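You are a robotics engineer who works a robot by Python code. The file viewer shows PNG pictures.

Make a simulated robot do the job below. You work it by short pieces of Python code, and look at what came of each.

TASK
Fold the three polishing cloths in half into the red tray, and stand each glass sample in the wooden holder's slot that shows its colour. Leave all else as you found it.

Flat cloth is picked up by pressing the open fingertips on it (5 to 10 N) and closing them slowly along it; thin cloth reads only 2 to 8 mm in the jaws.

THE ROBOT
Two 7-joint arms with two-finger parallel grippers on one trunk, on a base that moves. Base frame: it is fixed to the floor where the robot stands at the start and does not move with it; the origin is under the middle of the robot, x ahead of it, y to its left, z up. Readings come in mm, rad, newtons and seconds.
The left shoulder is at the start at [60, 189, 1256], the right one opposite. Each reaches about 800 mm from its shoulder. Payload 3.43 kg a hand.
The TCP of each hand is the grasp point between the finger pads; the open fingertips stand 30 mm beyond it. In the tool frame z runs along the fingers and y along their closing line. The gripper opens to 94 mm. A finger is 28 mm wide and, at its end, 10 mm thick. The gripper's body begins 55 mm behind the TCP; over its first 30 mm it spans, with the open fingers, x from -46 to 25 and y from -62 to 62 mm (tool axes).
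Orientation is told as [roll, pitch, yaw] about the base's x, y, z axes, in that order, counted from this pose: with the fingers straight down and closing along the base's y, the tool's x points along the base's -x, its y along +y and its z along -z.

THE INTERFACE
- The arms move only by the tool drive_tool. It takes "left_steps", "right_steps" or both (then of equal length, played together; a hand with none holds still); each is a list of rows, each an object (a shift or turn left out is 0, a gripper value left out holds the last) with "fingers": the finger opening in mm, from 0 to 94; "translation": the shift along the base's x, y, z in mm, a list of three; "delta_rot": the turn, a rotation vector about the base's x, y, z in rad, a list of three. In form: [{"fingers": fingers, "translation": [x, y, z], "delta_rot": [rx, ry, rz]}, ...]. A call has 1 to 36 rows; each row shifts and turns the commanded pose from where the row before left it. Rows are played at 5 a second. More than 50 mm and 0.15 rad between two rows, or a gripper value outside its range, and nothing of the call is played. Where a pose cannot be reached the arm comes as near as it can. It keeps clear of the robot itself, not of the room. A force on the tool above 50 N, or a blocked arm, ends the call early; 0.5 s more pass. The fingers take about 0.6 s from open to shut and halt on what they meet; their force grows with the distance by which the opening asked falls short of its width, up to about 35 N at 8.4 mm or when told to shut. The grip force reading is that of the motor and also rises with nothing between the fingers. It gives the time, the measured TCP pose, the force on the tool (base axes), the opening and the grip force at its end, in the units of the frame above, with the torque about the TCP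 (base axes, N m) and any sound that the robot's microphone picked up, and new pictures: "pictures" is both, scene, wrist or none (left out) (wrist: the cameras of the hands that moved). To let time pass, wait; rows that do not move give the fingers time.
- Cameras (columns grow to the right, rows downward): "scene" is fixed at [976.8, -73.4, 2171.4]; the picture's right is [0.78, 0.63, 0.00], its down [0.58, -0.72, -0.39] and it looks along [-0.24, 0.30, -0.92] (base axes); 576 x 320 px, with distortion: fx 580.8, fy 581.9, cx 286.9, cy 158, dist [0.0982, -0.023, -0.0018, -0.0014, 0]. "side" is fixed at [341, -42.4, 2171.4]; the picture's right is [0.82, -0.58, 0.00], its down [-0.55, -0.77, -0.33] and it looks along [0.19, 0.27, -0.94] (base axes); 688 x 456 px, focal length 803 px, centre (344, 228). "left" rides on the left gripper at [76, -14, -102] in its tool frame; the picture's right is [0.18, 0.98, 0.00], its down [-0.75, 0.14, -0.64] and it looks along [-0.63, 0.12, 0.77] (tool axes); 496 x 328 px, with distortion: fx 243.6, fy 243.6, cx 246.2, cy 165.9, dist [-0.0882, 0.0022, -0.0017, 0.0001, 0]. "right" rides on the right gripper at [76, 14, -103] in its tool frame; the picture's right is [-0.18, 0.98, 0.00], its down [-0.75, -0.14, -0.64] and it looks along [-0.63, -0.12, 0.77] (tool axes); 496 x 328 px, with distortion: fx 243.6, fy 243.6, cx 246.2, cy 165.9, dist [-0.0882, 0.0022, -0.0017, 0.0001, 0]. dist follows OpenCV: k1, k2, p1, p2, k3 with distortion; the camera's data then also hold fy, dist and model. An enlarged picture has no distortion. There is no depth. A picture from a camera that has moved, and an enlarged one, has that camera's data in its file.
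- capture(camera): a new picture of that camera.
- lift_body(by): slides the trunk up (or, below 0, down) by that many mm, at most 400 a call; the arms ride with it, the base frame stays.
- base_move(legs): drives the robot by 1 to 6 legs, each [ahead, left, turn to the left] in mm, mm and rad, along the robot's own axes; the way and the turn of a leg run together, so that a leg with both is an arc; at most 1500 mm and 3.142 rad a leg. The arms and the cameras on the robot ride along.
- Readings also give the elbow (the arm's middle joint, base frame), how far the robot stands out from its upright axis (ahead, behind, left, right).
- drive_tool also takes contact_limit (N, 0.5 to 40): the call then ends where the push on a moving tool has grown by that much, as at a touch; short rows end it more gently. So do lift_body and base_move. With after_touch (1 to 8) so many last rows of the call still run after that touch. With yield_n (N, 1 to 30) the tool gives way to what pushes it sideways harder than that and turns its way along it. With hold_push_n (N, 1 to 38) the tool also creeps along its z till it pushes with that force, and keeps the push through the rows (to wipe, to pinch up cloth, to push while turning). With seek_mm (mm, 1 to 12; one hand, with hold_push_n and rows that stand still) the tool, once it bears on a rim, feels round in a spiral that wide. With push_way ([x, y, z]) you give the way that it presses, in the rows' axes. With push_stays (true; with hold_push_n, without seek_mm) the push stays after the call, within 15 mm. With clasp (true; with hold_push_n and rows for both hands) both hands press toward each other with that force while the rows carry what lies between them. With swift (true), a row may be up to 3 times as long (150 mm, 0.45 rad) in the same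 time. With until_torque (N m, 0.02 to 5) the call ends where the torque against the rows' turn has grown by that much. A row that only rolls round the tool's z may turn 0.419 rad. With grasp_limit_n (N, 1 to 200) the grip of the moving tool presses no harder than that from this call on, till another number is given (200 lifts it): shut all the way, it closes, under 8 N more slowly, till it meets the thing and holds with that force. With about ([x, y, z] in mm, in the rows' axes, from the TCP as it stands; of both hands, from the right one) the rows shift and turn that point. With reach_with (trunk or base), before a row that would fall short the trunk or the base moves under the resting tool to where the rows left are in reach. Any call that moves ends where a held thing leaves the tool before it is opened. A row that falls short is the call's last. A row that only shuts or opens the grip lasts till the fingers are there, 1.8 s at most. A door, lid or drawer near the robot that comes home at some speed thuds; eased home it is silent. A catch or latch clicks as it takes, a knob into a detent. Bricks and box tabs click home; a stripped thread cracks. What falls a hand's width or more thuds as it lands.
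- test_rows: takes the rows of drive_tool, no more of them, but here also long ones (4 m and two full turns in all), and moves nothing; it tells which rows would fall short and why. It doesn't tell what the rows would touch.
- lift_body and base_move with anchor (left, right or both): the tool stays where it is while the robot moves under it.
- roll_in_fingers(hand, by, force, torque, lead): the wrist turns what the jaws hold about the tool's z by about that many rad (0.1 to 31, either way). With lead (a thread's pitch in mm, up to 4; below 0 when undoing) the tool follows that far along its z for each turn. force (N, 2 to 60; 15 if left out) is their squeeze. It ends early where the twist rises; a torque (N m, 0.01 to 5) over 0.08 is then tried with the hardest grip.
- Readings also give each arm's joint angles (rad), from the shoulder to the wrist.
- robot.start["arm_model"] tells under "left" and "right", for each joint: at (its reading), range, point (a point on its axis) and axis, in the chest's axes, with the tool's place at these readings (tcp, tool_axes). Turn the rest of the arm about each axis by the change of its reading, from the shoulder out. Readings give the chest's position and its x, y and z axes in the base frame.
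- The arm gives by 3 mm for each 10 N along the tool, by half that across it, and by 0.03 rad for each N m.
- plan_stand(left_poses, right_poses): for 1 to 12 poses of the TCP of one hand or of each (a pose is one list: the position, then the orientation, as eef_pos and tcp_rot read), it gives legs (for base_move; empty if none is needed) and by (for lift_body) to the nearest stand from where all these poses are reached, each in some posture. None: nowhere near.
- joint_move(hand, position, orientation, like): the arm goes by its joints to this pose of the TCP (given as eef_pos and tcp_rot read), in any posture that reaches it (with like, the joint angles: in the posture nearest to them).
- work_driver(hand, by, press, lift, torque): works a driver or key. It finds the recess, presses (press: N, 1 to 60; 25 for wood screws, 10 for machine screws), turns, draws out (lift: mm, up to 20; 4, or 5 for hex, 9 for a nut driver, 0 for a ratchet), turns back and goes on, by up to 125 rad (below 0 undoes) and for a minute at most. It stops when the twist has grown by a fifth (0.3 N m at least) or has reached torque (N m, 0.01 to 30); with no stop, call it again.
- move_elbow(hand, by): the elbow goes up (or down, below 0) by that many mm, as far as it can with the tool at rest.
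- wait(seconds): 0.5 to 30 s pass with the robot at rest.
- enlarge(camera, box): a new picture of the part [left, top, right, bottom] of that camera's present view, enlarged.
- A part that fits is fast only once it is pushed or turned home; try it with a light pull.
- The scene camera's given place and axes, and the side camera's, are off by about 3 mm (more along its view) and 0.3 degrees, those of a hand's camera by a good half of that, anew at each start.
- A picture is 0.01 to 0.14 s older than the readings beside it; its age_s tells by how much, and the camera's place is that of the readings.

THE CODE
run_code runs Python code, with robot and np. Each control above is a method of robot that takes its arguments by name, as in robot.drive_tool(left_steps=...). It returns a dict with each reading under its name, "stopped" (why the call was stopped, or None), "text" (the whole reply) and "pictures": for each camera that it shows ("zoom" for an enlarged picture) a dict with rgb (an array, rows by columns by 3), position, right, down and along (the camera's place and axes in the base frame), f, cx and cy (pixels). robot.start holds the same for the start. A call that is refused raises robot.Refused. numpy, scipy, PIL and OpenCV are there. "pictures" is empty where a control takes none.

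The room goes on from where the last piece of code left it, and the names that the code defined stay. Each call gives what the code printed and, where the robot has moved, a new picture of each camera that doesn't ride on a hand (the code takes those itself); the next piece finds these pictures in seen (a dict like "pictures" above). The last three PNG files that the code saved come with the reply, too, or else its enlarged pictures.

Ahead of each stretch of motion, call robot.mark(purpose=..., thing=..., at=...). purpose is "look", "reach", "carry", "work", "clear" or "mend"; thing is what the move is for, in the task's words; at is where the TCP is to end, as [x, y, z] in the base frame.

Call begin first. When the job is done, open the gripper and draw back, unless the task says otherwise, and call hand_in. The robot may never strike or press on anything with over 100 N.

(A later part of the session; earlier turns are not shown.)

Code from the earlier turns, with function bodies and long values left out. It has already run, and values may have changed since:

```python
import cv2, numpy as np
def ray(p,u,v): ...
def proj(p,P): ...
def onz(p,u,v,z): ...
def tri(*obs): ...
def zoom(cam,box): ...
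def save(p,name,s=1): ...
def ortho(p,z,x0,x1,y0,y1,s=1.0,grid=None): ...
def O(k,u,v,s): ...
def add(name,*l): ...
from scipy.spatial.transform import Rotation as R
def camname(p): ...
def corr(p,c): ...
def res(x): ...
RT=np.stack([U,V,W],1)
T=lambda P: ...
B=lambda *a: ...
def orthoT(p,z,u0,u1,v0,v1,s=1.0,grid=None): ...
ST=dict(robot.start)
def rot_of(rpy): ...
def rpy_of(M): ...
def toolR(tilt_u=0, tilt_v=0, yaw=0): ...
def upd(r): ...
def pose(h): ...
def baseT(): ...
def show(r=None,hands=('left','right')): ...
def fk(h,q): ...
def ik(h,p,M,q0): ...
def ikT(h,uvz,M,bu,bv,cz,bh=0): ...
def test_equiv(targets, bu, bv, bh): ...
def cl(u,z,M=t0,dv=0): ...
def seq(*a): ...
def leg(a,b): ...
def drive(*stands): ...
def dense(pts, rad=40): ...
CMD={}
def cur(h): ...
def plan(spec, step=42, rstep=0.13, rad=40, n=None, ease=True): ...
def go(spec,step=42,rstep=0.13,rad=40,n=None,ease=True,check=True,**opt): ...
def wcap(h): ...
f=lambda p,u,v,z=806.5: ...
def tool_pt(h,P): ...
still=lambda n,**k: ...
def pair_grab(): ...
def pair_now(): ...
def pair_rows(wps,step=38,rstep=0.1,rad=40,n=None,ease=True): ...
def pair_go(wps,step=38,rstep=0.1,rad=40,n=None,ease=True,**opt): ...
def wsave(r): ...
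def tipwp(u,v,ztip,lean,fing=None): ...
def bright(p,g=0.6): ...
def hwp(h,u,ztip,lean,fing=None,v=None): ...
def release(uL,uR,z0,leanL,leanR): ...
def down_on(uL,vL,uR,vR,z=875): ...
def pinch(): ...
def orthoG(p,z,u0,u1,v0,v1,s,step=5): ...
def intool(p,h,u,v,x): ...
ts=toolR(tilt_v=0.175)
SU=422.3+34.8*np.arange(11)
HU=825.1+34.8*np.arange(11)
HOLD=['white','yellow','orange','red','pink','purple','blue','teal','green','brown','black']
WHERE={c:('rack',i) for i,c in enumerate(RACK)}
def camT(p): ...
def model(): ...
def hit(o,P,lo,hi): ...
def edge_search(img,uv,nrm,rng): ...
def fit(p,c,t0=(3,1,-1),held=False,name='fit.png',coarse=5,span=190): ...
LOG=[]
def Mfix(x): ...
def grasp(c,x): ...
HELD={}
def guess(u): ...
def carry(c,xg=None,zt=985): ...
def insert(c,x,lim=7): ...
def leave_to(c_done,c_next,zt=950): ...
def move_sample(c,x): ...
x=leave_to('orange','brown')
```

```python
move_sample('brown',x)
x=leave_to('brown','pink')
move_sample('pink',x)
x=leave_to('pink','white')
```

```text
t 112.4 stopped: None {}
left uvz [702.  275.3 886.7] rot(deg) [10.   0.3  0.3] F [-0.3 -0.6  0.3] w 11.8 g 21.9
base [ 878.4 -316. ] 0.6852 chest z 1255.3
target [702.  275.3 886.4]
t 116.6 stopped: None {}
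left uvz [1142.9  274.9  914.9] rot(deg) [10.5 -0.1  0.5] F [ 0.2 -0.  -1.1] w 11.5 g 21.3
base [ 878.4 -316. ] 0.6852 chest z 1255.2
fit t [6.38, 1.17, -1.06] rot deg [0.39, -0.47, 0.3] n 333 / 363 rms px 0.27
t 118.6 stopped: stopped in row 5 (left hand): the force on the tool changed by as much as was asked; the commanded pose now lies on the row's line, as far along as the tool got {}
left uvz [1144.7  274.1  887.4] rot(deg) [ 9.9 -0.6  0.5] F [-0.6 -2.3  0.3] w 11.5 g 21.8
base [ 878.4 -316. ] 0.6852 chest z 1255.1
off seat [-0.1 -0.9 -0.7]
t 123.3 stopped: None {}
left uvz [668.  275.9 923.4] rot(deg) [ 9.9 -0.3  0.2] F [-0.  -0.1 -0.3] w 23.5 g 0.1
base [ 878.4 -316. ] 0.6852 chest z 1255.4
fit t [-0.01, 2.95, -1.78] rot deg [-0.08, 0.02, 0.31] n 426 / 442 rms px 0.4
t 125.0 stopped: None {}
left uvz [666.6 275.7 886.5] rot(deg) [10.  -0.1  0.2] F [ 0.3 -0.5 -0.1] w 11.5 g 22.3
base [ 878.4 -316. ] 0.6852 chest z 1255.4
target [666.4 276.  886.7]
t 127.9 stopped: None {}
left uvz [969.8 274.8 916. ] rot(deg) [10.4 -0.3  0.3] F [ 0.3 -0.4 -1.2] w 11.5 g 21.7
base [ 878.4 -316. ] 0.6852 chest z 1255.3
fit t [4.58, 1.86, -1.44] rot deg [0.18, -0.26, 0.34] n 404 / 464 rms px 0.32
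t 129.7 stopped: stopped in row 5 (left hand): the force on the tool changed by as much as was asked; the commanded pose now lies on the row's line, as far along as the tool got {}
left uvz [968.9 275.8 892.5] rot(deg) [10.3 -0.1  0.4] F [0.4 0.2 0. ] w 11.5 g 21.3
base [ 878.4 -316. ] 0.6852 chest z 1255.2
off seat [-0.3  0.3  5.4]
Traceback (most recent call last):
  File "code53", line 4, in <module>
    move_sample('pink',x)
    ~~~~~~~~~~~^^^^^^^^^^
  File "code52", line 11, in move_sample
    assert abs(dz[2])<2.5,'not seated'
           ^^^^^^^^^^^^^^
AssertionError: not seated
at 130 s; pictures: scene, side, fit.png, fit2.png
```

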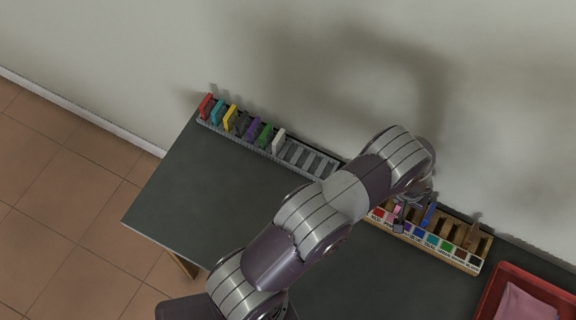

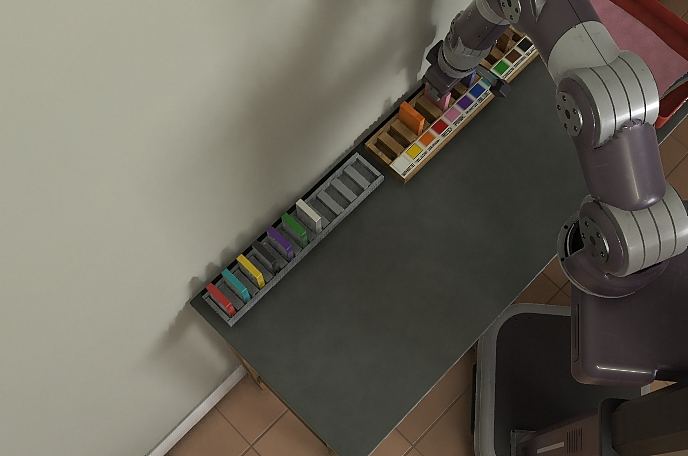

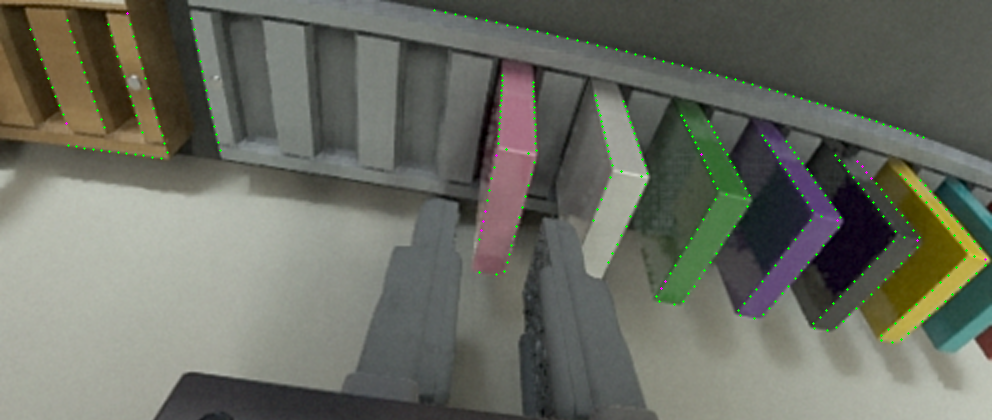

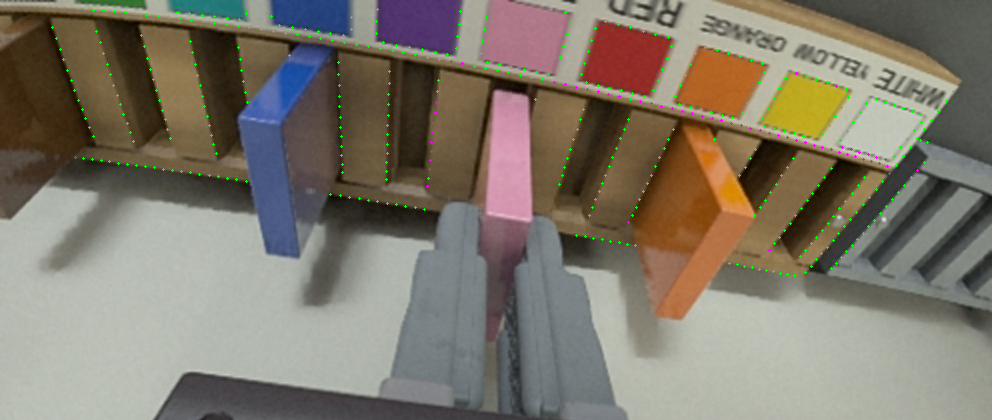

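```python
pl=wcap('left');x2,_,_=fit(pl,(HU[4],276.5,831),t0=LOG[-1][2][:3],held=True,coarse=2,name=None)
zl=zoom('left',[90,10,410,190]);save(bright(zl,.8),'l.png',2)
zs=zoom('side',[385,70,485,145]);save(zs,'s.png',1.2)
```

```text
fit t [4.31, 2.36, -1.74] rot deg [0.3, -0.27, 0.35] n 437 / 473 rms px 0.35
at 130 s; pictures: l.png, s.png
```

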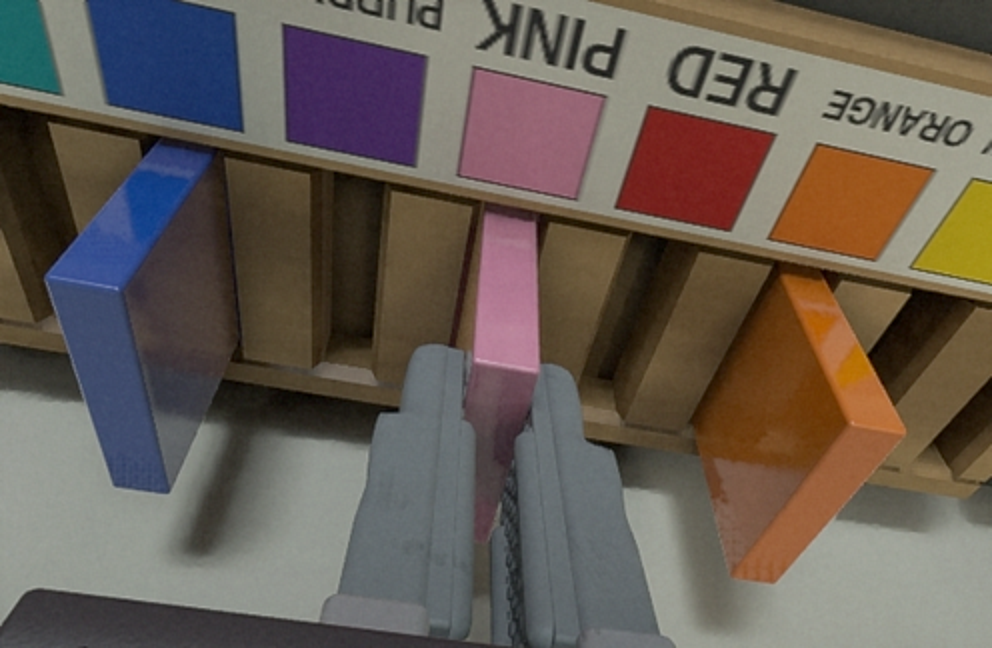

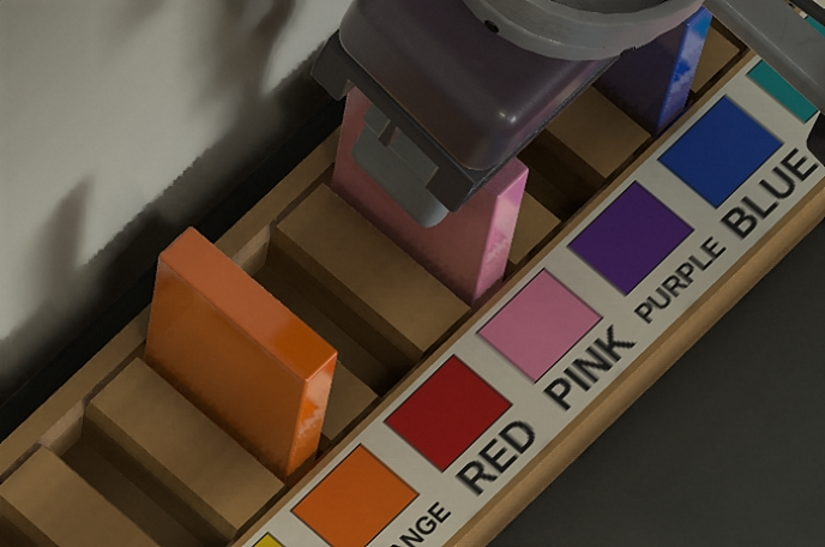

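```python
def grasp(c,x):
    i=WHERE[c][1];tgt=np.array([SU[i]+0.55,273,887.7])+x[:3];M=Mfix(x)
    now=T(pose('left')[0])
    kw,_=plan({'left':[((tgt[0],tgt[1],now[2]-10),M),(tgt,M)]},n=3,rad=8)
    kw['left_steps']+=[{'fingers':4.5},{'fingers':4.5}]
    r=upd(robot.drive_tool(**kw));show(r,['left'])
    LOG.append(('rack',SU[i],x.copy()))
    p,Mn=pose('left')
    HELD['c']=c;HELD['b']=Mn.T@(B(np.array([SU[i],275.9,813])+x[:3])-p);HELD['b'][1]=0.55
    HELD['M']=RT.T@Mn;HELD['x']=x.copy()
    return r
def carry(c,xg=None,zt=985):
    j=HOLD.index(c);xg=guess(HU[j]) if xg is None else np.array(xg,float)
    tgt=np.array([HU[j]+0.55,273.6,888.5])+xg[:3];M=Mfix(xg);p,Mn=pose('left');now=T(p)
    robot.mark(purpose='carry',thing=c+' glass sample',at=B(tgt).tolist())
    CMD['left']=(p+[0,0,9],Mn)
    try: kw,_=plan({'left':[((now[0],now[1],zt),Mn),((tgt[0],tgt[1],zt),M),((tgt[0],tgt[1],tgt[2]+29),M)]},step=44,rad=40)
    finally: CMD['left']=None
    kw['left_steps'].insert(0,{'translation':[0,0,9]})
    t=robot.test_rows(**kw)['text'];assert 'every row is in reach' in t,t
    r=upd(robot.drive_tool(**kw));show(r,['left']);WHERE[c]=('hand',0)
    return r,xg
x=leave_to('pink','white')
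move_sample('white',x)
x=leave_to('white','green')
```

```text
t 132.9 stopped: None {}
left uvz [631.3 276.  923.5] rot(deg) [9.8 0.1 0.1] F [ 0.5 -0.3 -0.2] w 24.5 g 0.0
base [ 878.4 -316. ] 0.6852 chest z 1255.4
fit t [-0.06, 2.72, -1.66] rot deg [-0.05, 0.14, 0.33] n 385 / 407 rms px 0.43
t 134.6 stopped: None {}
left uvz [631.5 276.  886.8] rot(deg) [9.8 0.3 0.6] F [-0.4 -0.3  0.7] w 11.5 g 29.6
base [ 878.4 -316. ] 0.6852 chest z 1255.3
t 137.0 stopped: None {}
left uvz [827.9 276.1 915.8] rot(deg) [10.1 -0.3  0.2] F [ 0.2 -0.3 -0.6] w 11.5 g 29.3
base [ 878.4 -316. ] 0.6852 chest z 1255.3
fit t [2.45, 3.14, -1.14] rot deg [0.07, -0.17, 0.25] n 232 / 253 rms px 0.32
t 139.1 stopped: stopped in row 5 (left hand): the force on the tool changed by as much as was asked; the commanded pose now lies on the row's line, as far along as the tool got {}
left uvz [828.4 276.7 886.7] rot(deg) [10.1  0.   0.3] F [ 0.6 -0.5  1.4] w 11.5 g 30.0
base [ 878.4 -316. ] 0.6852 chest z 1255.2
off seat [ 0.4 -0.7 -0.9]
t 141.9 stopped: None {}
left uvz [596.7 275.5 923.5] rot(deg) [10.1  0.1  0.3] F [0.3 0.  0. ] w 23.5 g 0.0
base [ 878.4 -316. ] 0.6852 chest z 1255.2
fit t [-0.45, 2.49, -0.55] rot deg [-0.08, -0.0, 0.26] n 342 / 365 rms px 0.44
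at 142 s; pictures: scene, side, fit2.png, fit.png
```

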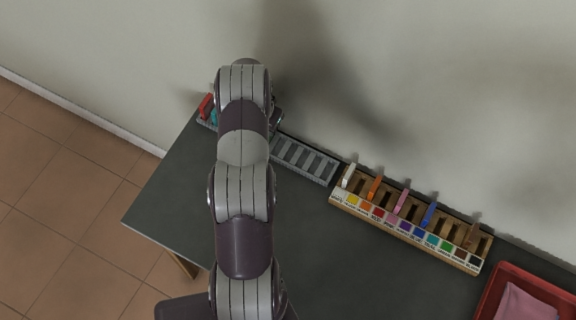

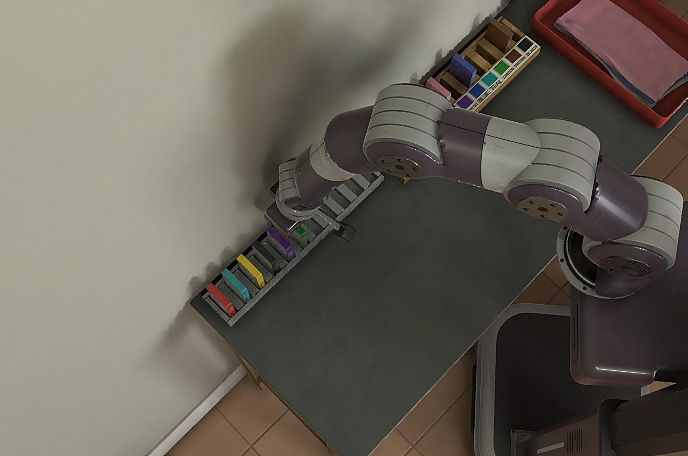

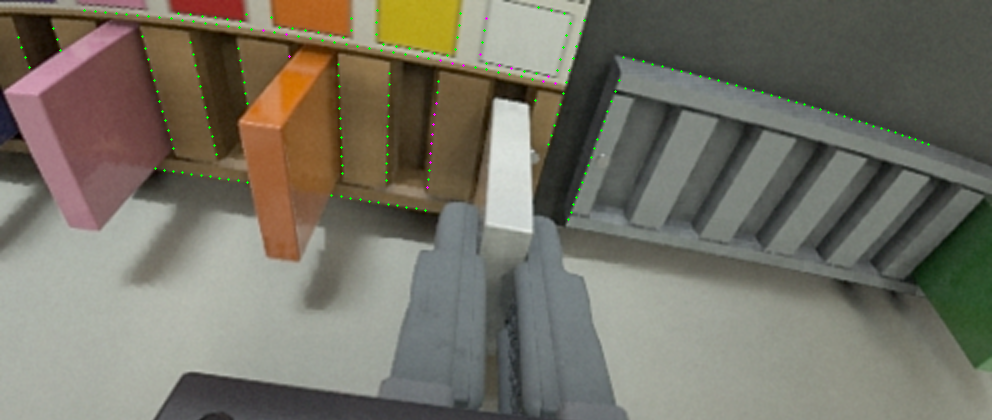

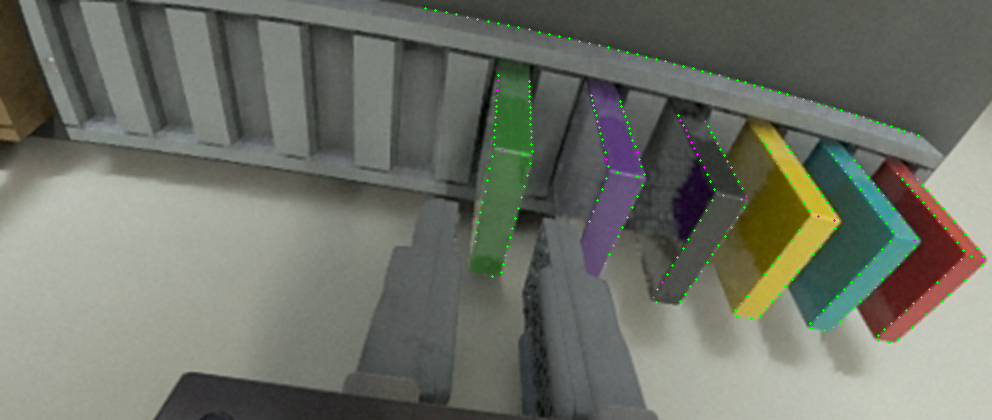

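```python
_model0=model
def model():
    P,D,BX=_model0();pts=[];dirs=[]
    occ=[i for c,(w,i) in WHERE.items() if w=='rack']
    for i,u in enumerate(SU):
        if i in occ: continue
        for s in(-1,1):
            for v in np.arange(255,299,4.): pts.append((u+s*8.5,v,823));dirs.append((0,1,0))
    return np.vstack([P,pts]),np.vstack([D,dirs]),BX
x,frac,rms=fit(wcap('left'),(SU[5],275.9,870),t0=x[:3],coarse=0,name=None)
assert frac>0.8 and rms<0.6
move_sample('green',x)
x=leave_to('green','purple')
move_sample('purple',x)
x=leave_to('purple','black')
```

```text
fit t [-0.21, 2.26, -0.19] rot deg [0.01, -0.07, 0.21] n 399 / 474 rms px 0.48
t 143.5 stopped: None {}
left uvz [596.5 275.4 888. ] rot(deg) [9.8 0.  0.3] F [ 0.2 -0.4  0. ] w 11.3 g 29.5
base [ 878.4 -316. ] 0.6852 chest z 1255.2
t 147.4 stopped: None {}
left uvz [1111.   275.3  916. ] rot(deg) [10.4 -0.4  0.4] F [ 0.2 -0.1 -1.1] w 11.3 g 29.9
base [ 878.4 -316. ] 0.6852 chest z 1257.8
fit t [6.34, 1.89, -1.32] rot deg [0.3, -0.56, 0.35] n 325 / 360 rms px 0.33
t 149.4 stopped: stopped in row 5 (left hand): the force on the tool changed by as much as was asked; the commanded pose now lies on the row's line, as far along as the tool got {}
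left uvz [1110.4  274.9  888.3] rot(deg) [ 9.8 -0.5  0.4] F [-1.1 -1.5 -0.1] w 11.3 g 29.8
base [ 878.4 -316. ] 0.6852 chest z 1257.7
off seat [ 0.5 -0.9  1.1]
t 153.9 stopped: None {}
left uvz [560.8 275.4 924.8] rot(deg) [10.1  0.2  0.3] F [ 0.2 -0.2 -0.3] w 24.2 g 0.1
base [ 878.4 -316. ] 0.6852 chest z 1255.6
fit t [-0.07, 1.91, -0.15] rot deg [0.01, -0.01, 0.22] n 340 / 413 rms px 0.48
t 155.7 stopped: None {}
left uvz [561.8 275.2 888. ] rot(deg) [10.1  0.1 -0.2] F [1.  0.2 2.9] w 11.5 g 23.2
base [ 878.4 -316. ] 0.6852 chest z 1255.6
t 159.2 stopped: None {}
left uvz [1005.1  274.6  915.4] rot(deg) [10.3 -0.2  0.6] F [ 0.3 -0.6 -1.4] w 11.5 g 22.7
base [ 878.4 -316. ] 0.6852 chest z 1258.8
fit t [4.41, 1.74, -1.52] rot deg [0.22, -0.25, 0.3] n 325 / 395 rms px 0.42
t 161.2 stopped: stopped in row 5 (left hand): the force on the tool changed by as much as was asked; the commanded pose now lies on the row's line, as far along as the tool got {}
left uvz [1003.9  275.7  887.6] rot(deg) [10.1 -0.3  0.1] F [ 0.7 -1.5  0. ] w 11.5 g 23.3
base [ 878.4 -316. ] 0.6852 chest z 1258.7
off seat [ 0.1 -0.2  0.7]
t 165.1 stopped: None {}
left uvz [526.5 274.4 925.5] rot(deg) [10.4 -0.1  0.4] F [0.2 0.2 0.1] w 24.5 g 0.1
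base [ 878.4 -316. ] 0.6852 chest z 1258.3
fit t [-0.83, 2.75, -0.25] rot deg [-0.1, -0.09, 0.15] n 286 / 351 rms px 0.4
at 165 s; pictures: scene, side, fit2.png, fit.png
```

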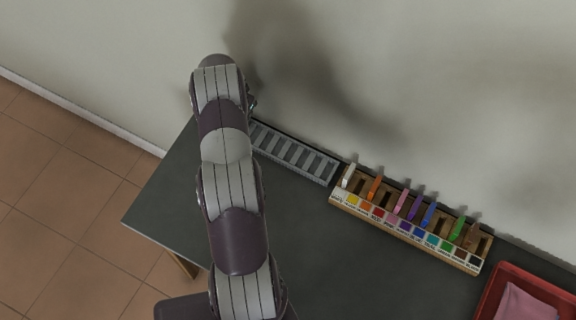

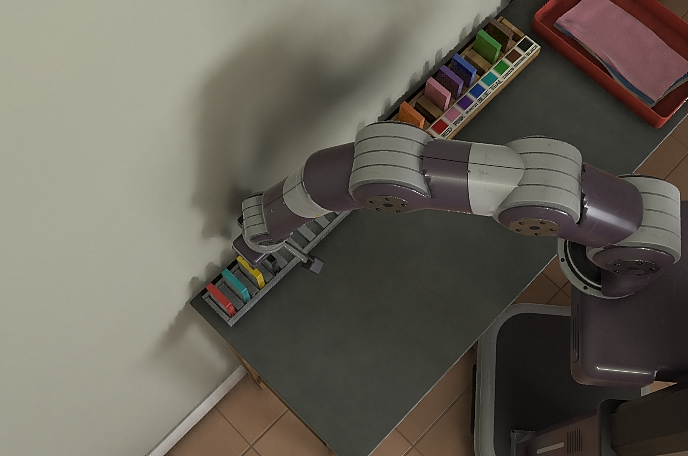

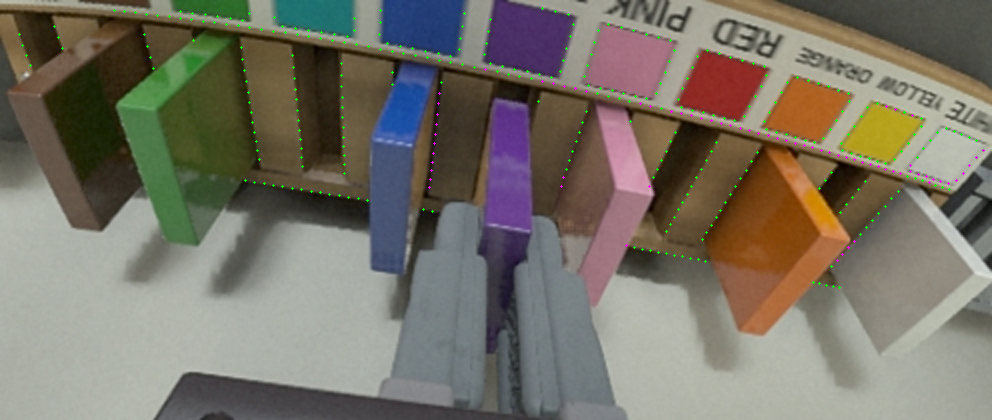

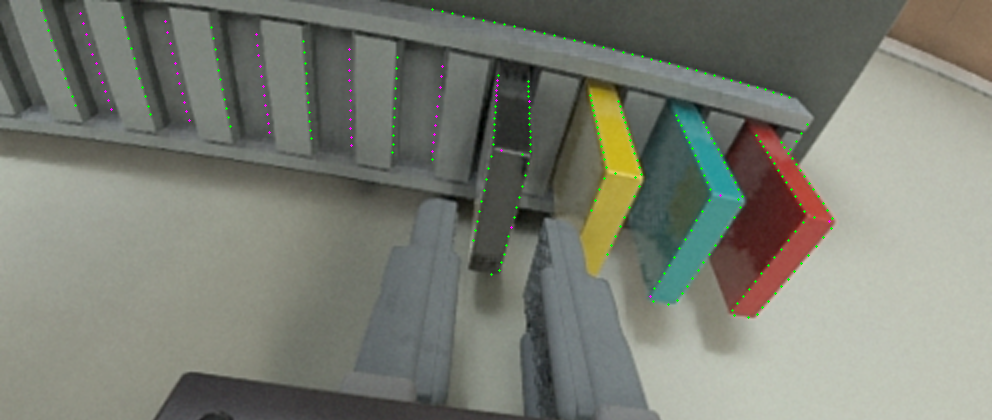

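```python
def model():
    P,D,BX=_model0();pts=[];dirs=[]
    occ=[i for c,(w,i) in WHERE.items() if w=='rack']
    for i,u in enumerate(SU):
        if i in occ: continue
        for s in(-1,1):
            for v in np.arange(255,299,4.): pts.append((u+s*GAP,v,823));dirs.append((0,1,0))
    return np.vstack([P,pts]),np.vstack([D,dirs]),BX
pl=wcap('left')
for GAP in(8.5,9,9.3,9.6,10):
    print(GAP,end=' ');fit(pl,(SU[3],275.9,870),t0=x[:3],coarse=0,name=None)
```

```text
8.5 fit t [-0.84, 2.76, -0.27] rot deg [-0.1, -0.1, 0.15] n 288 / 353 rms px 0.4
9 fit t [-1.06, 3.12, -0.78] rot deg [-0.23, 0.05, 0.27] n 326 / 353 rms px 0.54
9.3 fit t [-1.12, 3.16, -0.97] rot deg [-0.21, 0.12, 0.27] n 343 / 353 rms px 0.44
9.6 fit t [-1.11, 3.15, -0.99] rot deg [-0.19, 0.14, 0.26] n 343 / 353 rms px 0.32
10 fit t [-1.11, 3.15, -1.0] rot deg [-0.19, 0.16, 0.27] n 342 / 353 rms px 0.31
at 165 s; pictures: none, as the robot has not moved
```

```python
GAP=9.8
x,frac,rms=fit(pl,(SU[3],275.9,870),t0=x[:3],coarse=0,name=None)
move_sample('black',x)
x=leave_to('black','yellow')
move_sample('yellow',x)
x=leave_to('yellow','teal')
```

```text
fit t [-1.11, 3.15, -1.0] rot deg [-0.18, 0.15, 0.26] n 342 / 353 rms px 0.28
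t 166.9 stopped: None {}
left uvz [526.5 276.2 887.3] rot(deg) [9.6 0.  0.4] F [ 0.8 -1.4  2.9] w 11.5 g 28.7
base [ 878.4 -316. ] 0.6852 chest z 1258.5
t 172.1 stopped: None {}
left uvz [1180.   275.5  915.6] rot(deg) [10.5  0.   0.2] F [ 0.4  0.1 -1.2] w 11.3 g 28.5
base [ 878.4 -316. ] 0.6852 chest z 1258.5
fit t [7.07, 0.94, -1.26] rot deg [0.17, -0.39, 0.31] n 233 / 245 rms px 0.23
t 173.9 stopped: stopped in row 5 (left hand): the force on the tool changed by as much as was asked; the commanded pose now lies on the row's line, as far along as the tool got {}
left uvz [1180.1  274.4  894. ] rot(deg) [10.2 -0.6  0.7] F [ 0.  -0.4  0.5] w 11.3 g 27.8
base [ 878.4 -316. ] 0.6852 chest z 1258.5
off seat [-0.2 -0.3  6.7]
Traceback (most recent call last):
  File "code58", line 4, in <module>
    move_sample('black',x)
    ~~~~~~~~~~~^^^^^^^^^^^
  File "code52", line 11, in move_sample
    assert abs(dz[2])<2.5,'not seated'
           ^^^^^^^^^^^^^^
AssertionError: not seated
at 174 s; pictures: scene, side, fit2.png
```

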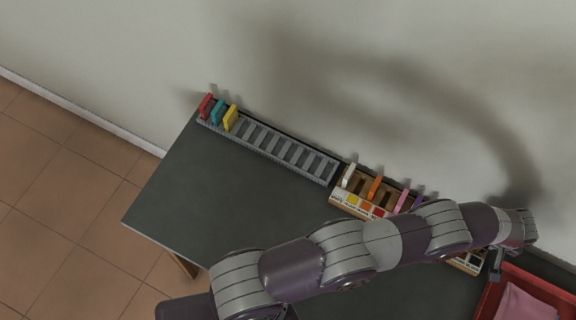

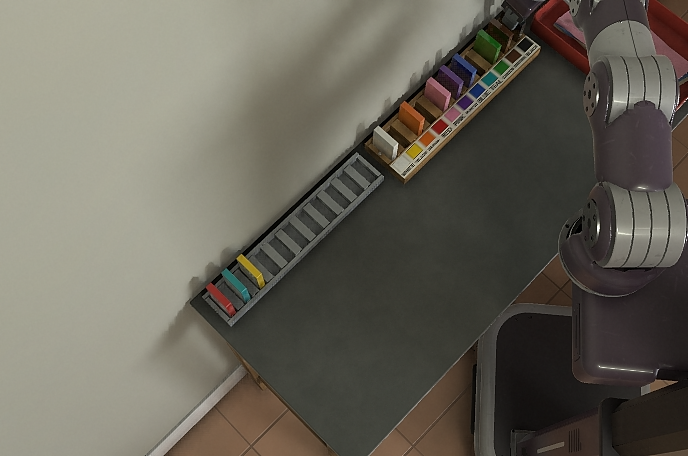

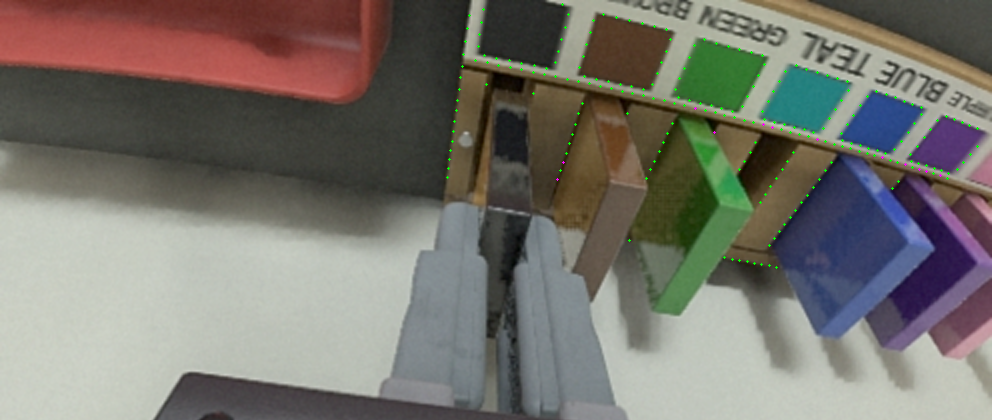

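```python
pl=wcap('left');x2,_,_=fit(pl,(HU[10],276.5,831),t0=LOG[-1][2][:3],held=True,coarse=2,name=None)
zl=zoom('left',[190,10,450,190]);save(bright(zl,.7),'l.png',2)
zs=zoom('side',[460,0,560,70]);save(bright(zs,.8),'s.png',1.2)
```

```text
fit t [6.78, 0.93, -1.23] rot deg [0.24, -0.43, 0.36] n 223 / 236 rms px 0.25
at 174 s; pictures: l.png, s.png
```

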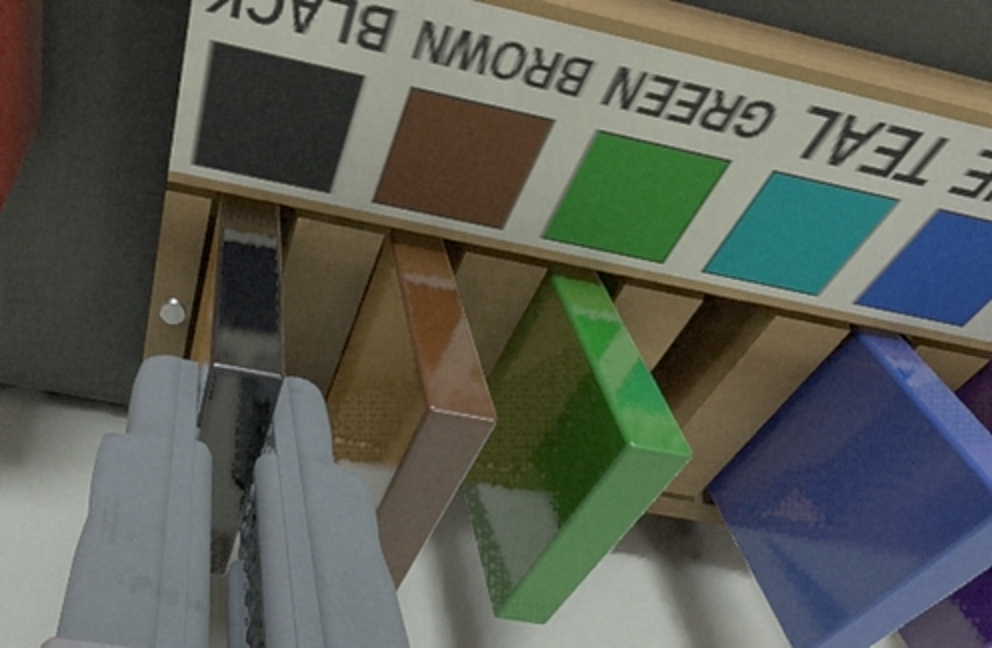

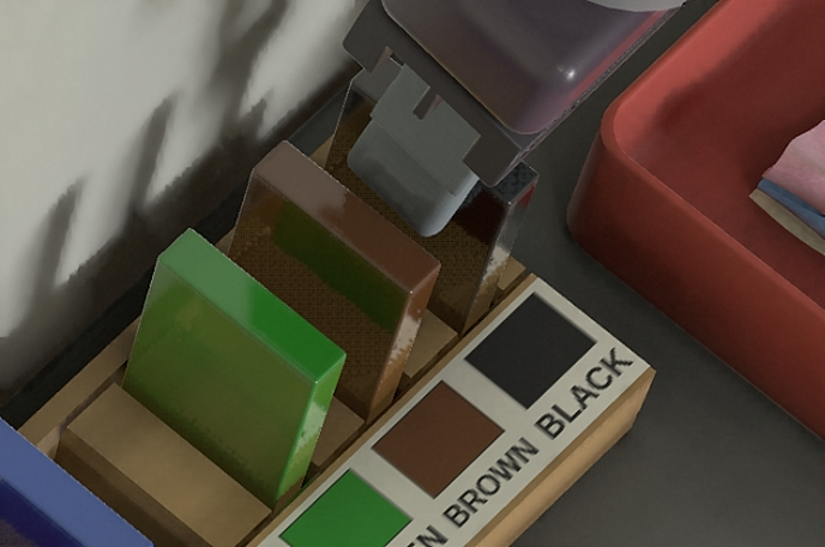

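```python
def carry(c,xg=None,zt=988):
    j=HOLD.index(c);xg=guess(HU[j]) if xg is None else np.array(xg,float)
    tgt=np.array([HU[j]+0.55,273.6,888.5])+xg[:3];M=Mfix(xg);p,Mn=pose('left');now=T(p)
    robot.mark(purpose='carry',thing=c+' glass sample',at=B(tgt).tolist())
    CMD['left']=(p+[0,0,20],Mn)
    try: kw,_=plan({'left':[((now[0],now[1],zt),Mn),((tgt[0],tgt[1],zt),M),((tgt[0],tgt[1],tgt[2]+31),M)]},step=44,rad=40)
    finally: CMD['left']=None
    kw['left_steps']=[{'translation':[0,0,d]} for d in(4,6,10)]+kw['left_steps']
    t=robot.test_rows(**kw)['text'];assert 'every row is in reach' in t,t
    r=upd(robot.drive_tool(**kw));show(r,['left']);WHERE[c]=('hand',0)
    return r,xg
x=leave_to('black','yellow')
move_sample('yellow',x)
x=leave_to('yellow','teal')
```

```text
t 179.4 stopped: None {}
left uvz [491.1 275.7 925.1] rot(deg) [ 9.7 -0.  -0. ] F [ 0.  -0.5 -0.1] w 24.2 g 0.1
base [ 878.4 -316. ] 0.6852 chest z 1258.5
fit t [-1.53, 2.54, -0.64] rot deg [-0.29, 0.1, 0.17] n 283 / 291 rms px 0.31
t 181.1 stopped: None {}
left uvz [490.6 275.2 887.5] rot(deg) [ 9.7 -0.1 -0. ] F [ 0.2 -0.6  0.6] w 11.5 g 29.9
base [ 878.4 -316. ] 0.6852 chest z 1258.6
t 184.9 stopped: None {}
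left uvz [864.9 277.2 917.7] rot(deg) [10.  -0.2  0.3] F [-0.1 -0.4 -0.9] w 11.5 g 29.0
base [ 878.4 -316. ] 0.6852 chest z 1258.7
fit t [2.77, 3.78, -2.13] rot deg [-1.23, -0.09, 0.57] n 295 / 334 rms px 0.48
t 187.0 stopped: stopped in row 5 (left hand): the force on the tool changed by as much as was asked; the commanded pose now lies on the row's line, as far along as the tool got {}
left uvz [863.1 277.7 887. ] rot(deg) [9.  0.2 0.8] F [ 0.  -0.5 -0.3] w 11.5 g 29.1
base [ 878.4 -316. ] 0.6852 chest z 1258.6
off seat [-0.1 -0.8  0.7]
t 190.6 stopped: None {}
left uvz [456.1 275.7 925.2] rot(deg) [9.9 0.  0.2] F [ 0.2 -0.  -0.2] w 23.5 g 0.2
base [ 878.4 -316. ] 0.6852 chest z 1258.7
fit t [-1.59, 2.39, -0.29] rot deg [-0.18, 0.3, 0.09] n 214 / 230 rms px 0.32
at 191 s; pictures: scene, side, fit2.png, fit.png
```

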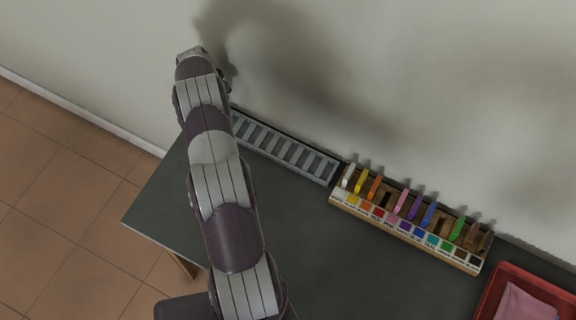

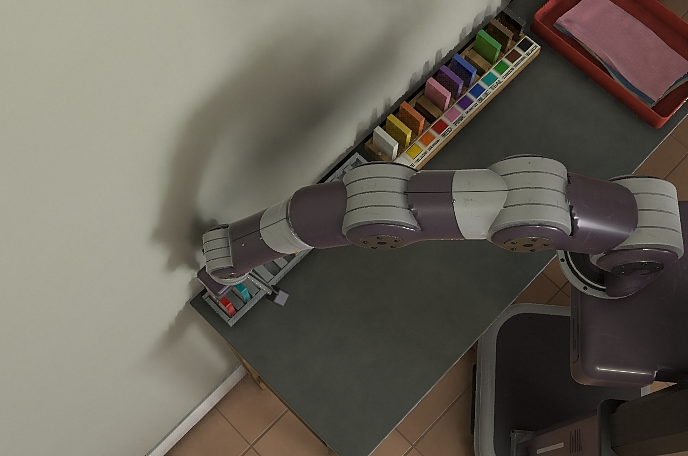

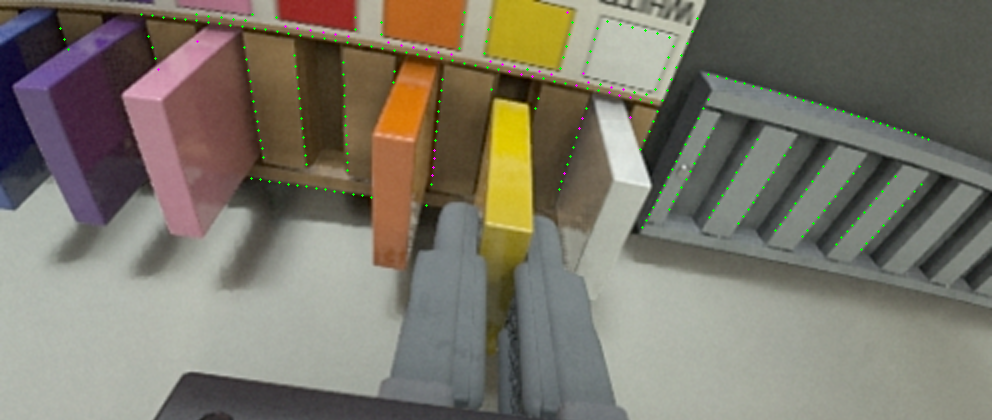

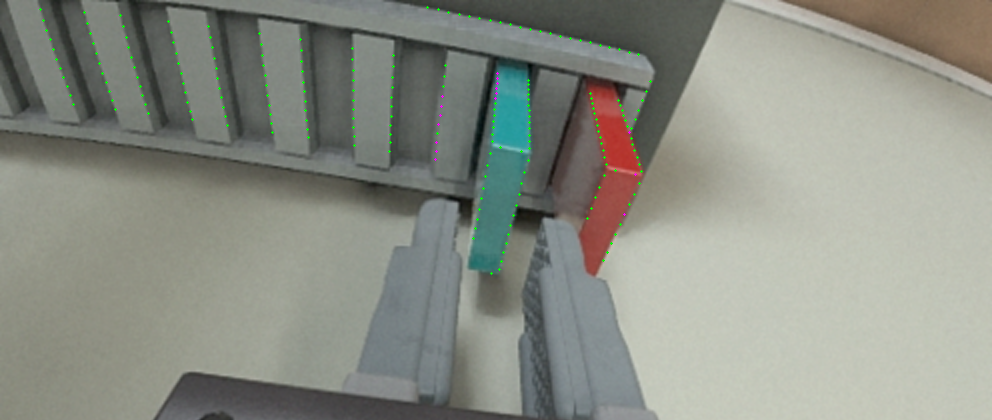

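```python
LOG[:]=[e for e in LOG if abs(e[2][3])<0.015]
def move_sample(c,x):
    r=grasp(c,x)
    assert r['stopped'] is None and 9.5<ST['left_width']<13 and ST['left_finger_force']>12,'grip'
    assert np.linalg.norm(ST['left_contact_force'])<9,'side force'
    HELD['b']=HELD['b']+HELD['M'].T@np.array([0,-0.5,0])
    r,xg=carry(c);assert r['stopped'] is None and ST['left_width']>9.5
    j=HOLD.index(c);x,frac,rms=fit(wcap('left'),(HU[j],276.5,831),t0=xg[:3],held=True,coarse=1,name='fit2.png')
    if not(frac>0.75 and rms<0.6 and np.abs(x-xg)[:3].max()<1.8 and np.abs(x-xg)[3:].max()<0.009):
        print('fit doubtful, using the neighbours',xg[:3]);x=xg
    r,dz=insert(c,x)
    assert abs(dz[2])<2.5,'not seated'
move_sample('teal',x)
x=leave_to('teal','red')
move_sample('red',x)
```

```text
t 192.3 stopped: None {}
left uvz [455.3 275.  887.5] rot(deg) [9.8 0.4 0.1] F [ 0.1 -0.4  0.3] w 11.5 g 29.1
base [ 878.4 -316. ] 0.6852 chest z 1258.7
t 197.0 stopped: None {}
left uvz [1076.3  275.4  917.7] rot(deg) [10.2 -0.5  0.4] F [ 0.3 -0.3 -1.3] w 11.5 g 29.5
base [ 878.4 -316. ] 0.6852 chest z 1258.7
fit t [6.13, 1.67, -1.04] rot deg [0.2, -0.36, 0.37] n 287 / 326 rms px 0.29
t 199.2 stopped: stopped in row 5 (left hand): the force on the tool changed by as much as was asked; the commanded pose now lies on the row's line, as far along as the tool got {}
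left uvz [1074.5  274.7  887.4] rot(deg) [10.4 -0.3  0.3] F [ 0.7 -1.4  0.1] w 11.5 g 28.7
base [ 878.4 -316. ] 0.6852 chest z 1258.6
off seat [-0.6 -0.3  0.4]
t 204.2 stopped: None {}
left uvz [420.1 274.6 925.4] rot(deg) [ 9.8  0.3 -0. ] F [ 0.2 -0.3 -0.2] w 23.5 g 0.2
base [ 878.4 -316. ] 0.6852 chest z 1258.5
fit t [-2.36, 1.45, 1.01] rot deg [-0.15, 0.36, 0.09] n 173 / 192 rms px 0.22
t 205.9 stopped: None {}
left uvz [420.8 274.4 888.5] rot(deg) [ 9.7  0.2 -0. ] F [ 0.3 -0.4  0.2] w 11.3 g 29.7
base [ 878.4 -316. ] 0.6852 chest z 1258.5
t 210.2 stopped: None {}
left uvz [933.8 275.4 918.2] rot(deg) [10.2 -0.2  0.5] F [ 0.2 -0.  -1.1] w 11.3 g 29.1
base [ 878.4 -316. ] 0.6852 chest z 1258.4
fit t [4.42, 2.49, -1.03] rot deg [0.11, -0.19, 0.31] n 257 / 304 rms px 0.38
t 212.3 stopped: stopped in row 5 (left hand): the force on the tool changed by as much as was asked; the commanded pose now lies on the row's line, as far along as the tool got {}
left uvz [934.5 276.1 887.4] rot(deg) [9.7 0.1 0.4] F [-1.  -2.1  0.6] w 11.3 g 29.2
base [ 878.4 -316. ] 0.6852 chest z 1258.3
off seat [ 0.2 -0.2  0.7]
at 212 s; pictures: scene, side, fit.png, fit2.png
```

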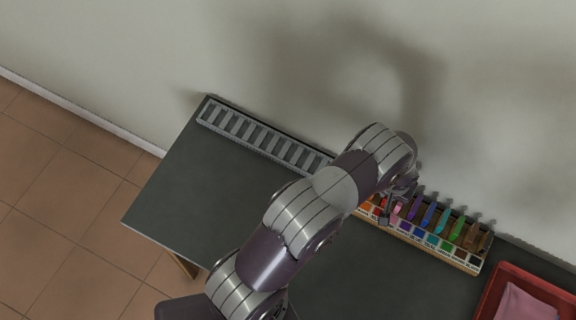

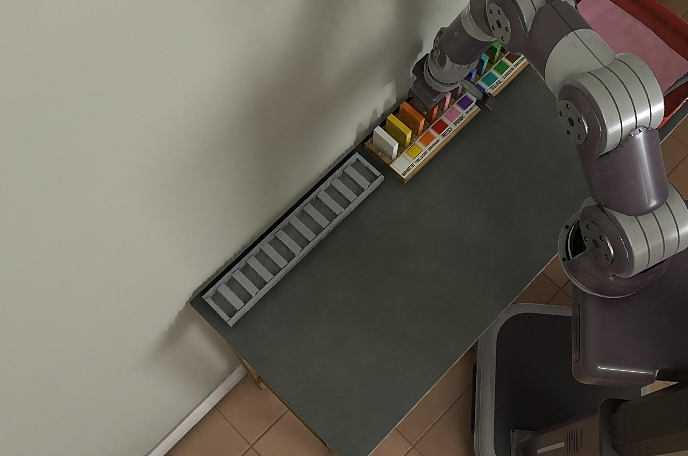

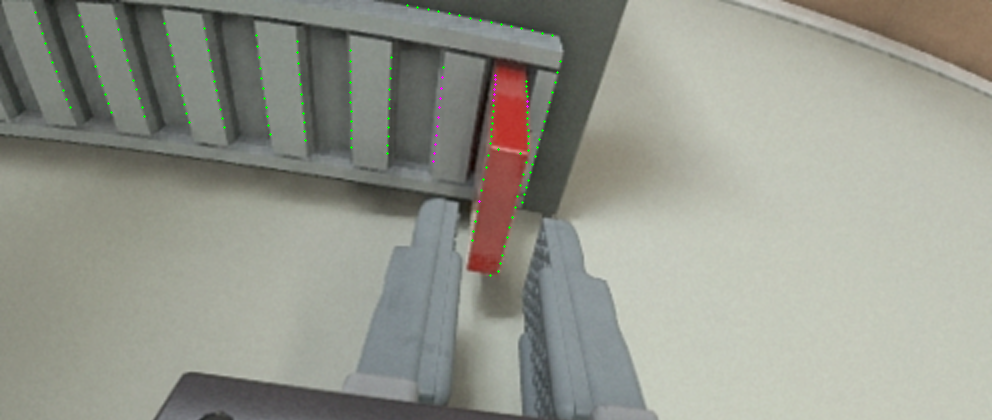

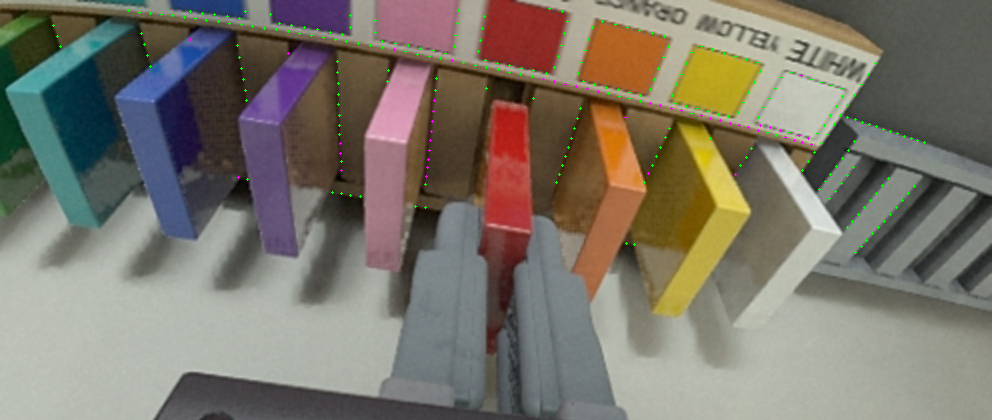

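```python
WHERE['red']=('hold',3);p,Mn=pose('left');now=T(p)
robot.mark(purpose='clear',thing='red glass sample',at=B(1000,60,1050).tolist())
upd(robot.drive_tool(left_steps=[{'fingers':24.}]))
kw,_=plan({'left':[((now[0],now[1],965),Mn),((1000,60,1050),toolR())]},rad=35)
n=len(kw['left_steps'])
for row in kw['left_steps'][3:]: row['fingers']=94.
kw['right_steps']=[{'fingers':94.} for _ in range(n)]
t=robot.test_rows(**kw)['text'];assert 'every row is in reach' in t,t
r=upd(robot.drive_tool(**kw));show(r)
save(bright(zoom('scene',[320,140,510,290]),.85),'a.png',2)
save(bright(zoom('side',[350,0,560,190]),.85),'b.png',1.5)
save(bright(zoom('side',[520,0,688,135]),.85),'c.png',1.3)
```

```text
t 215.9 stopped: None {}
left uvz [1000.1   59.8 1050.4] rot(deg) [ 0.6 -0.1  0.3] F [ 0.2 -0.3 -0.2] w 94.1 g 0.1
right uvz [1265.5 -245.3 1040.3] rot(deg) [ -0.2  -0.2 -43.2] F [-0.3  0.2  0.3] w 93.6 g 0.1
base [ 878.4 -316. ] 0.6852 chest z 1258.4
at 216 s; pictures: scene, side, a.png, b.png, c.png
```

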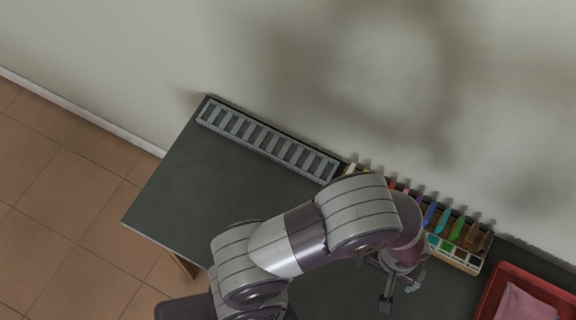

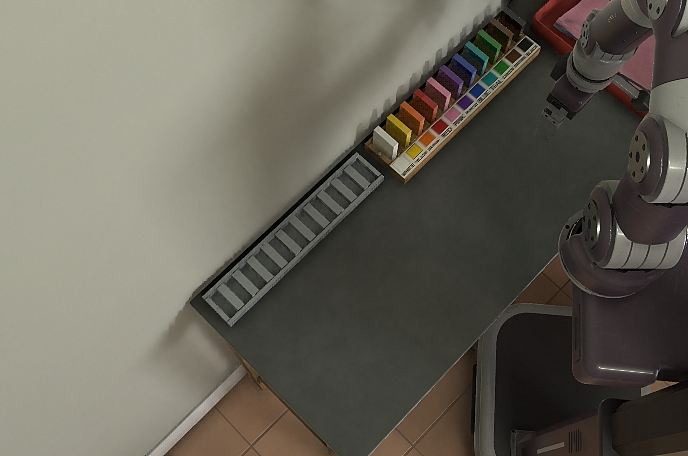

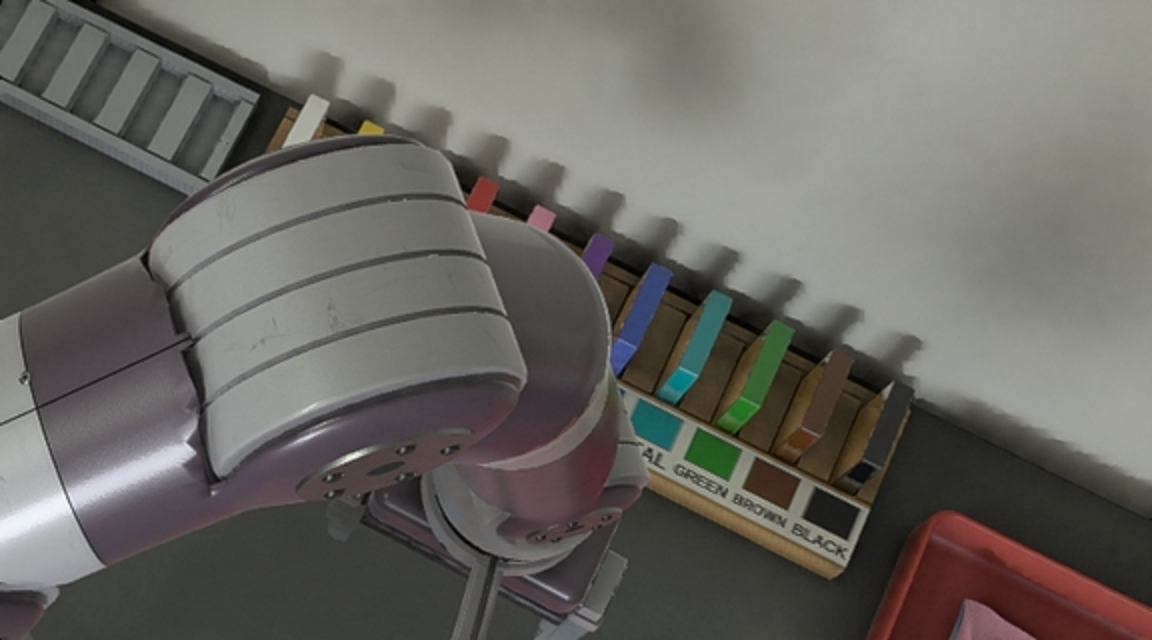

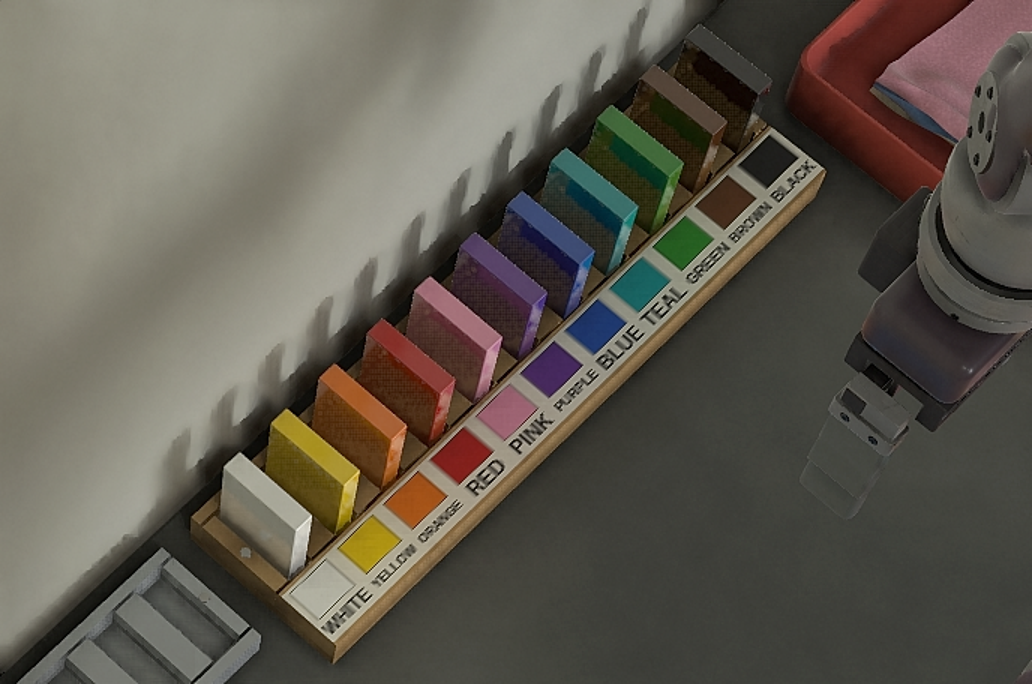

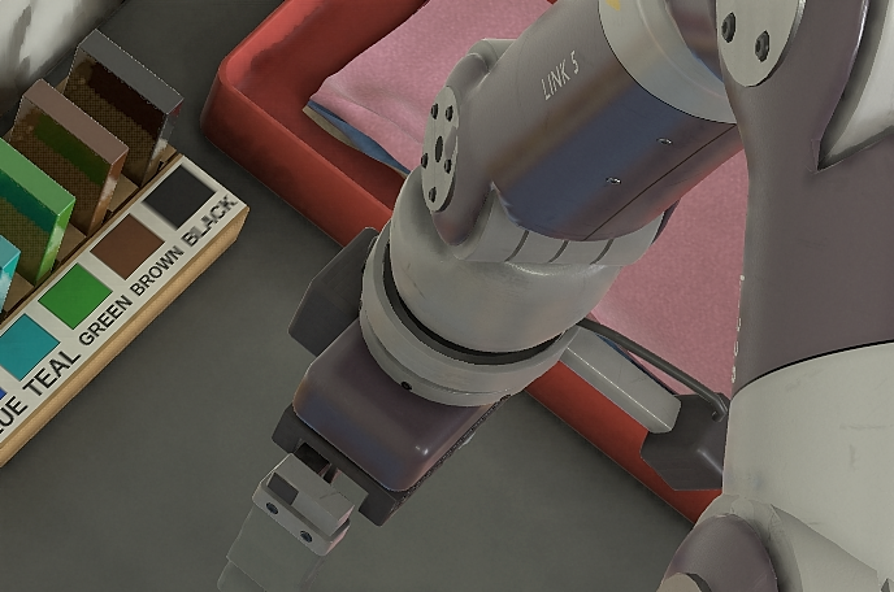

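```python
save(bright(zoom('left',[0,0,496,328]),.8),'l.png',2)
save(bright(zoom('right',[0,0,496,328]),.8),'r.png',2)
```

```text
at 216 s; pictures: l.png, r.png
```

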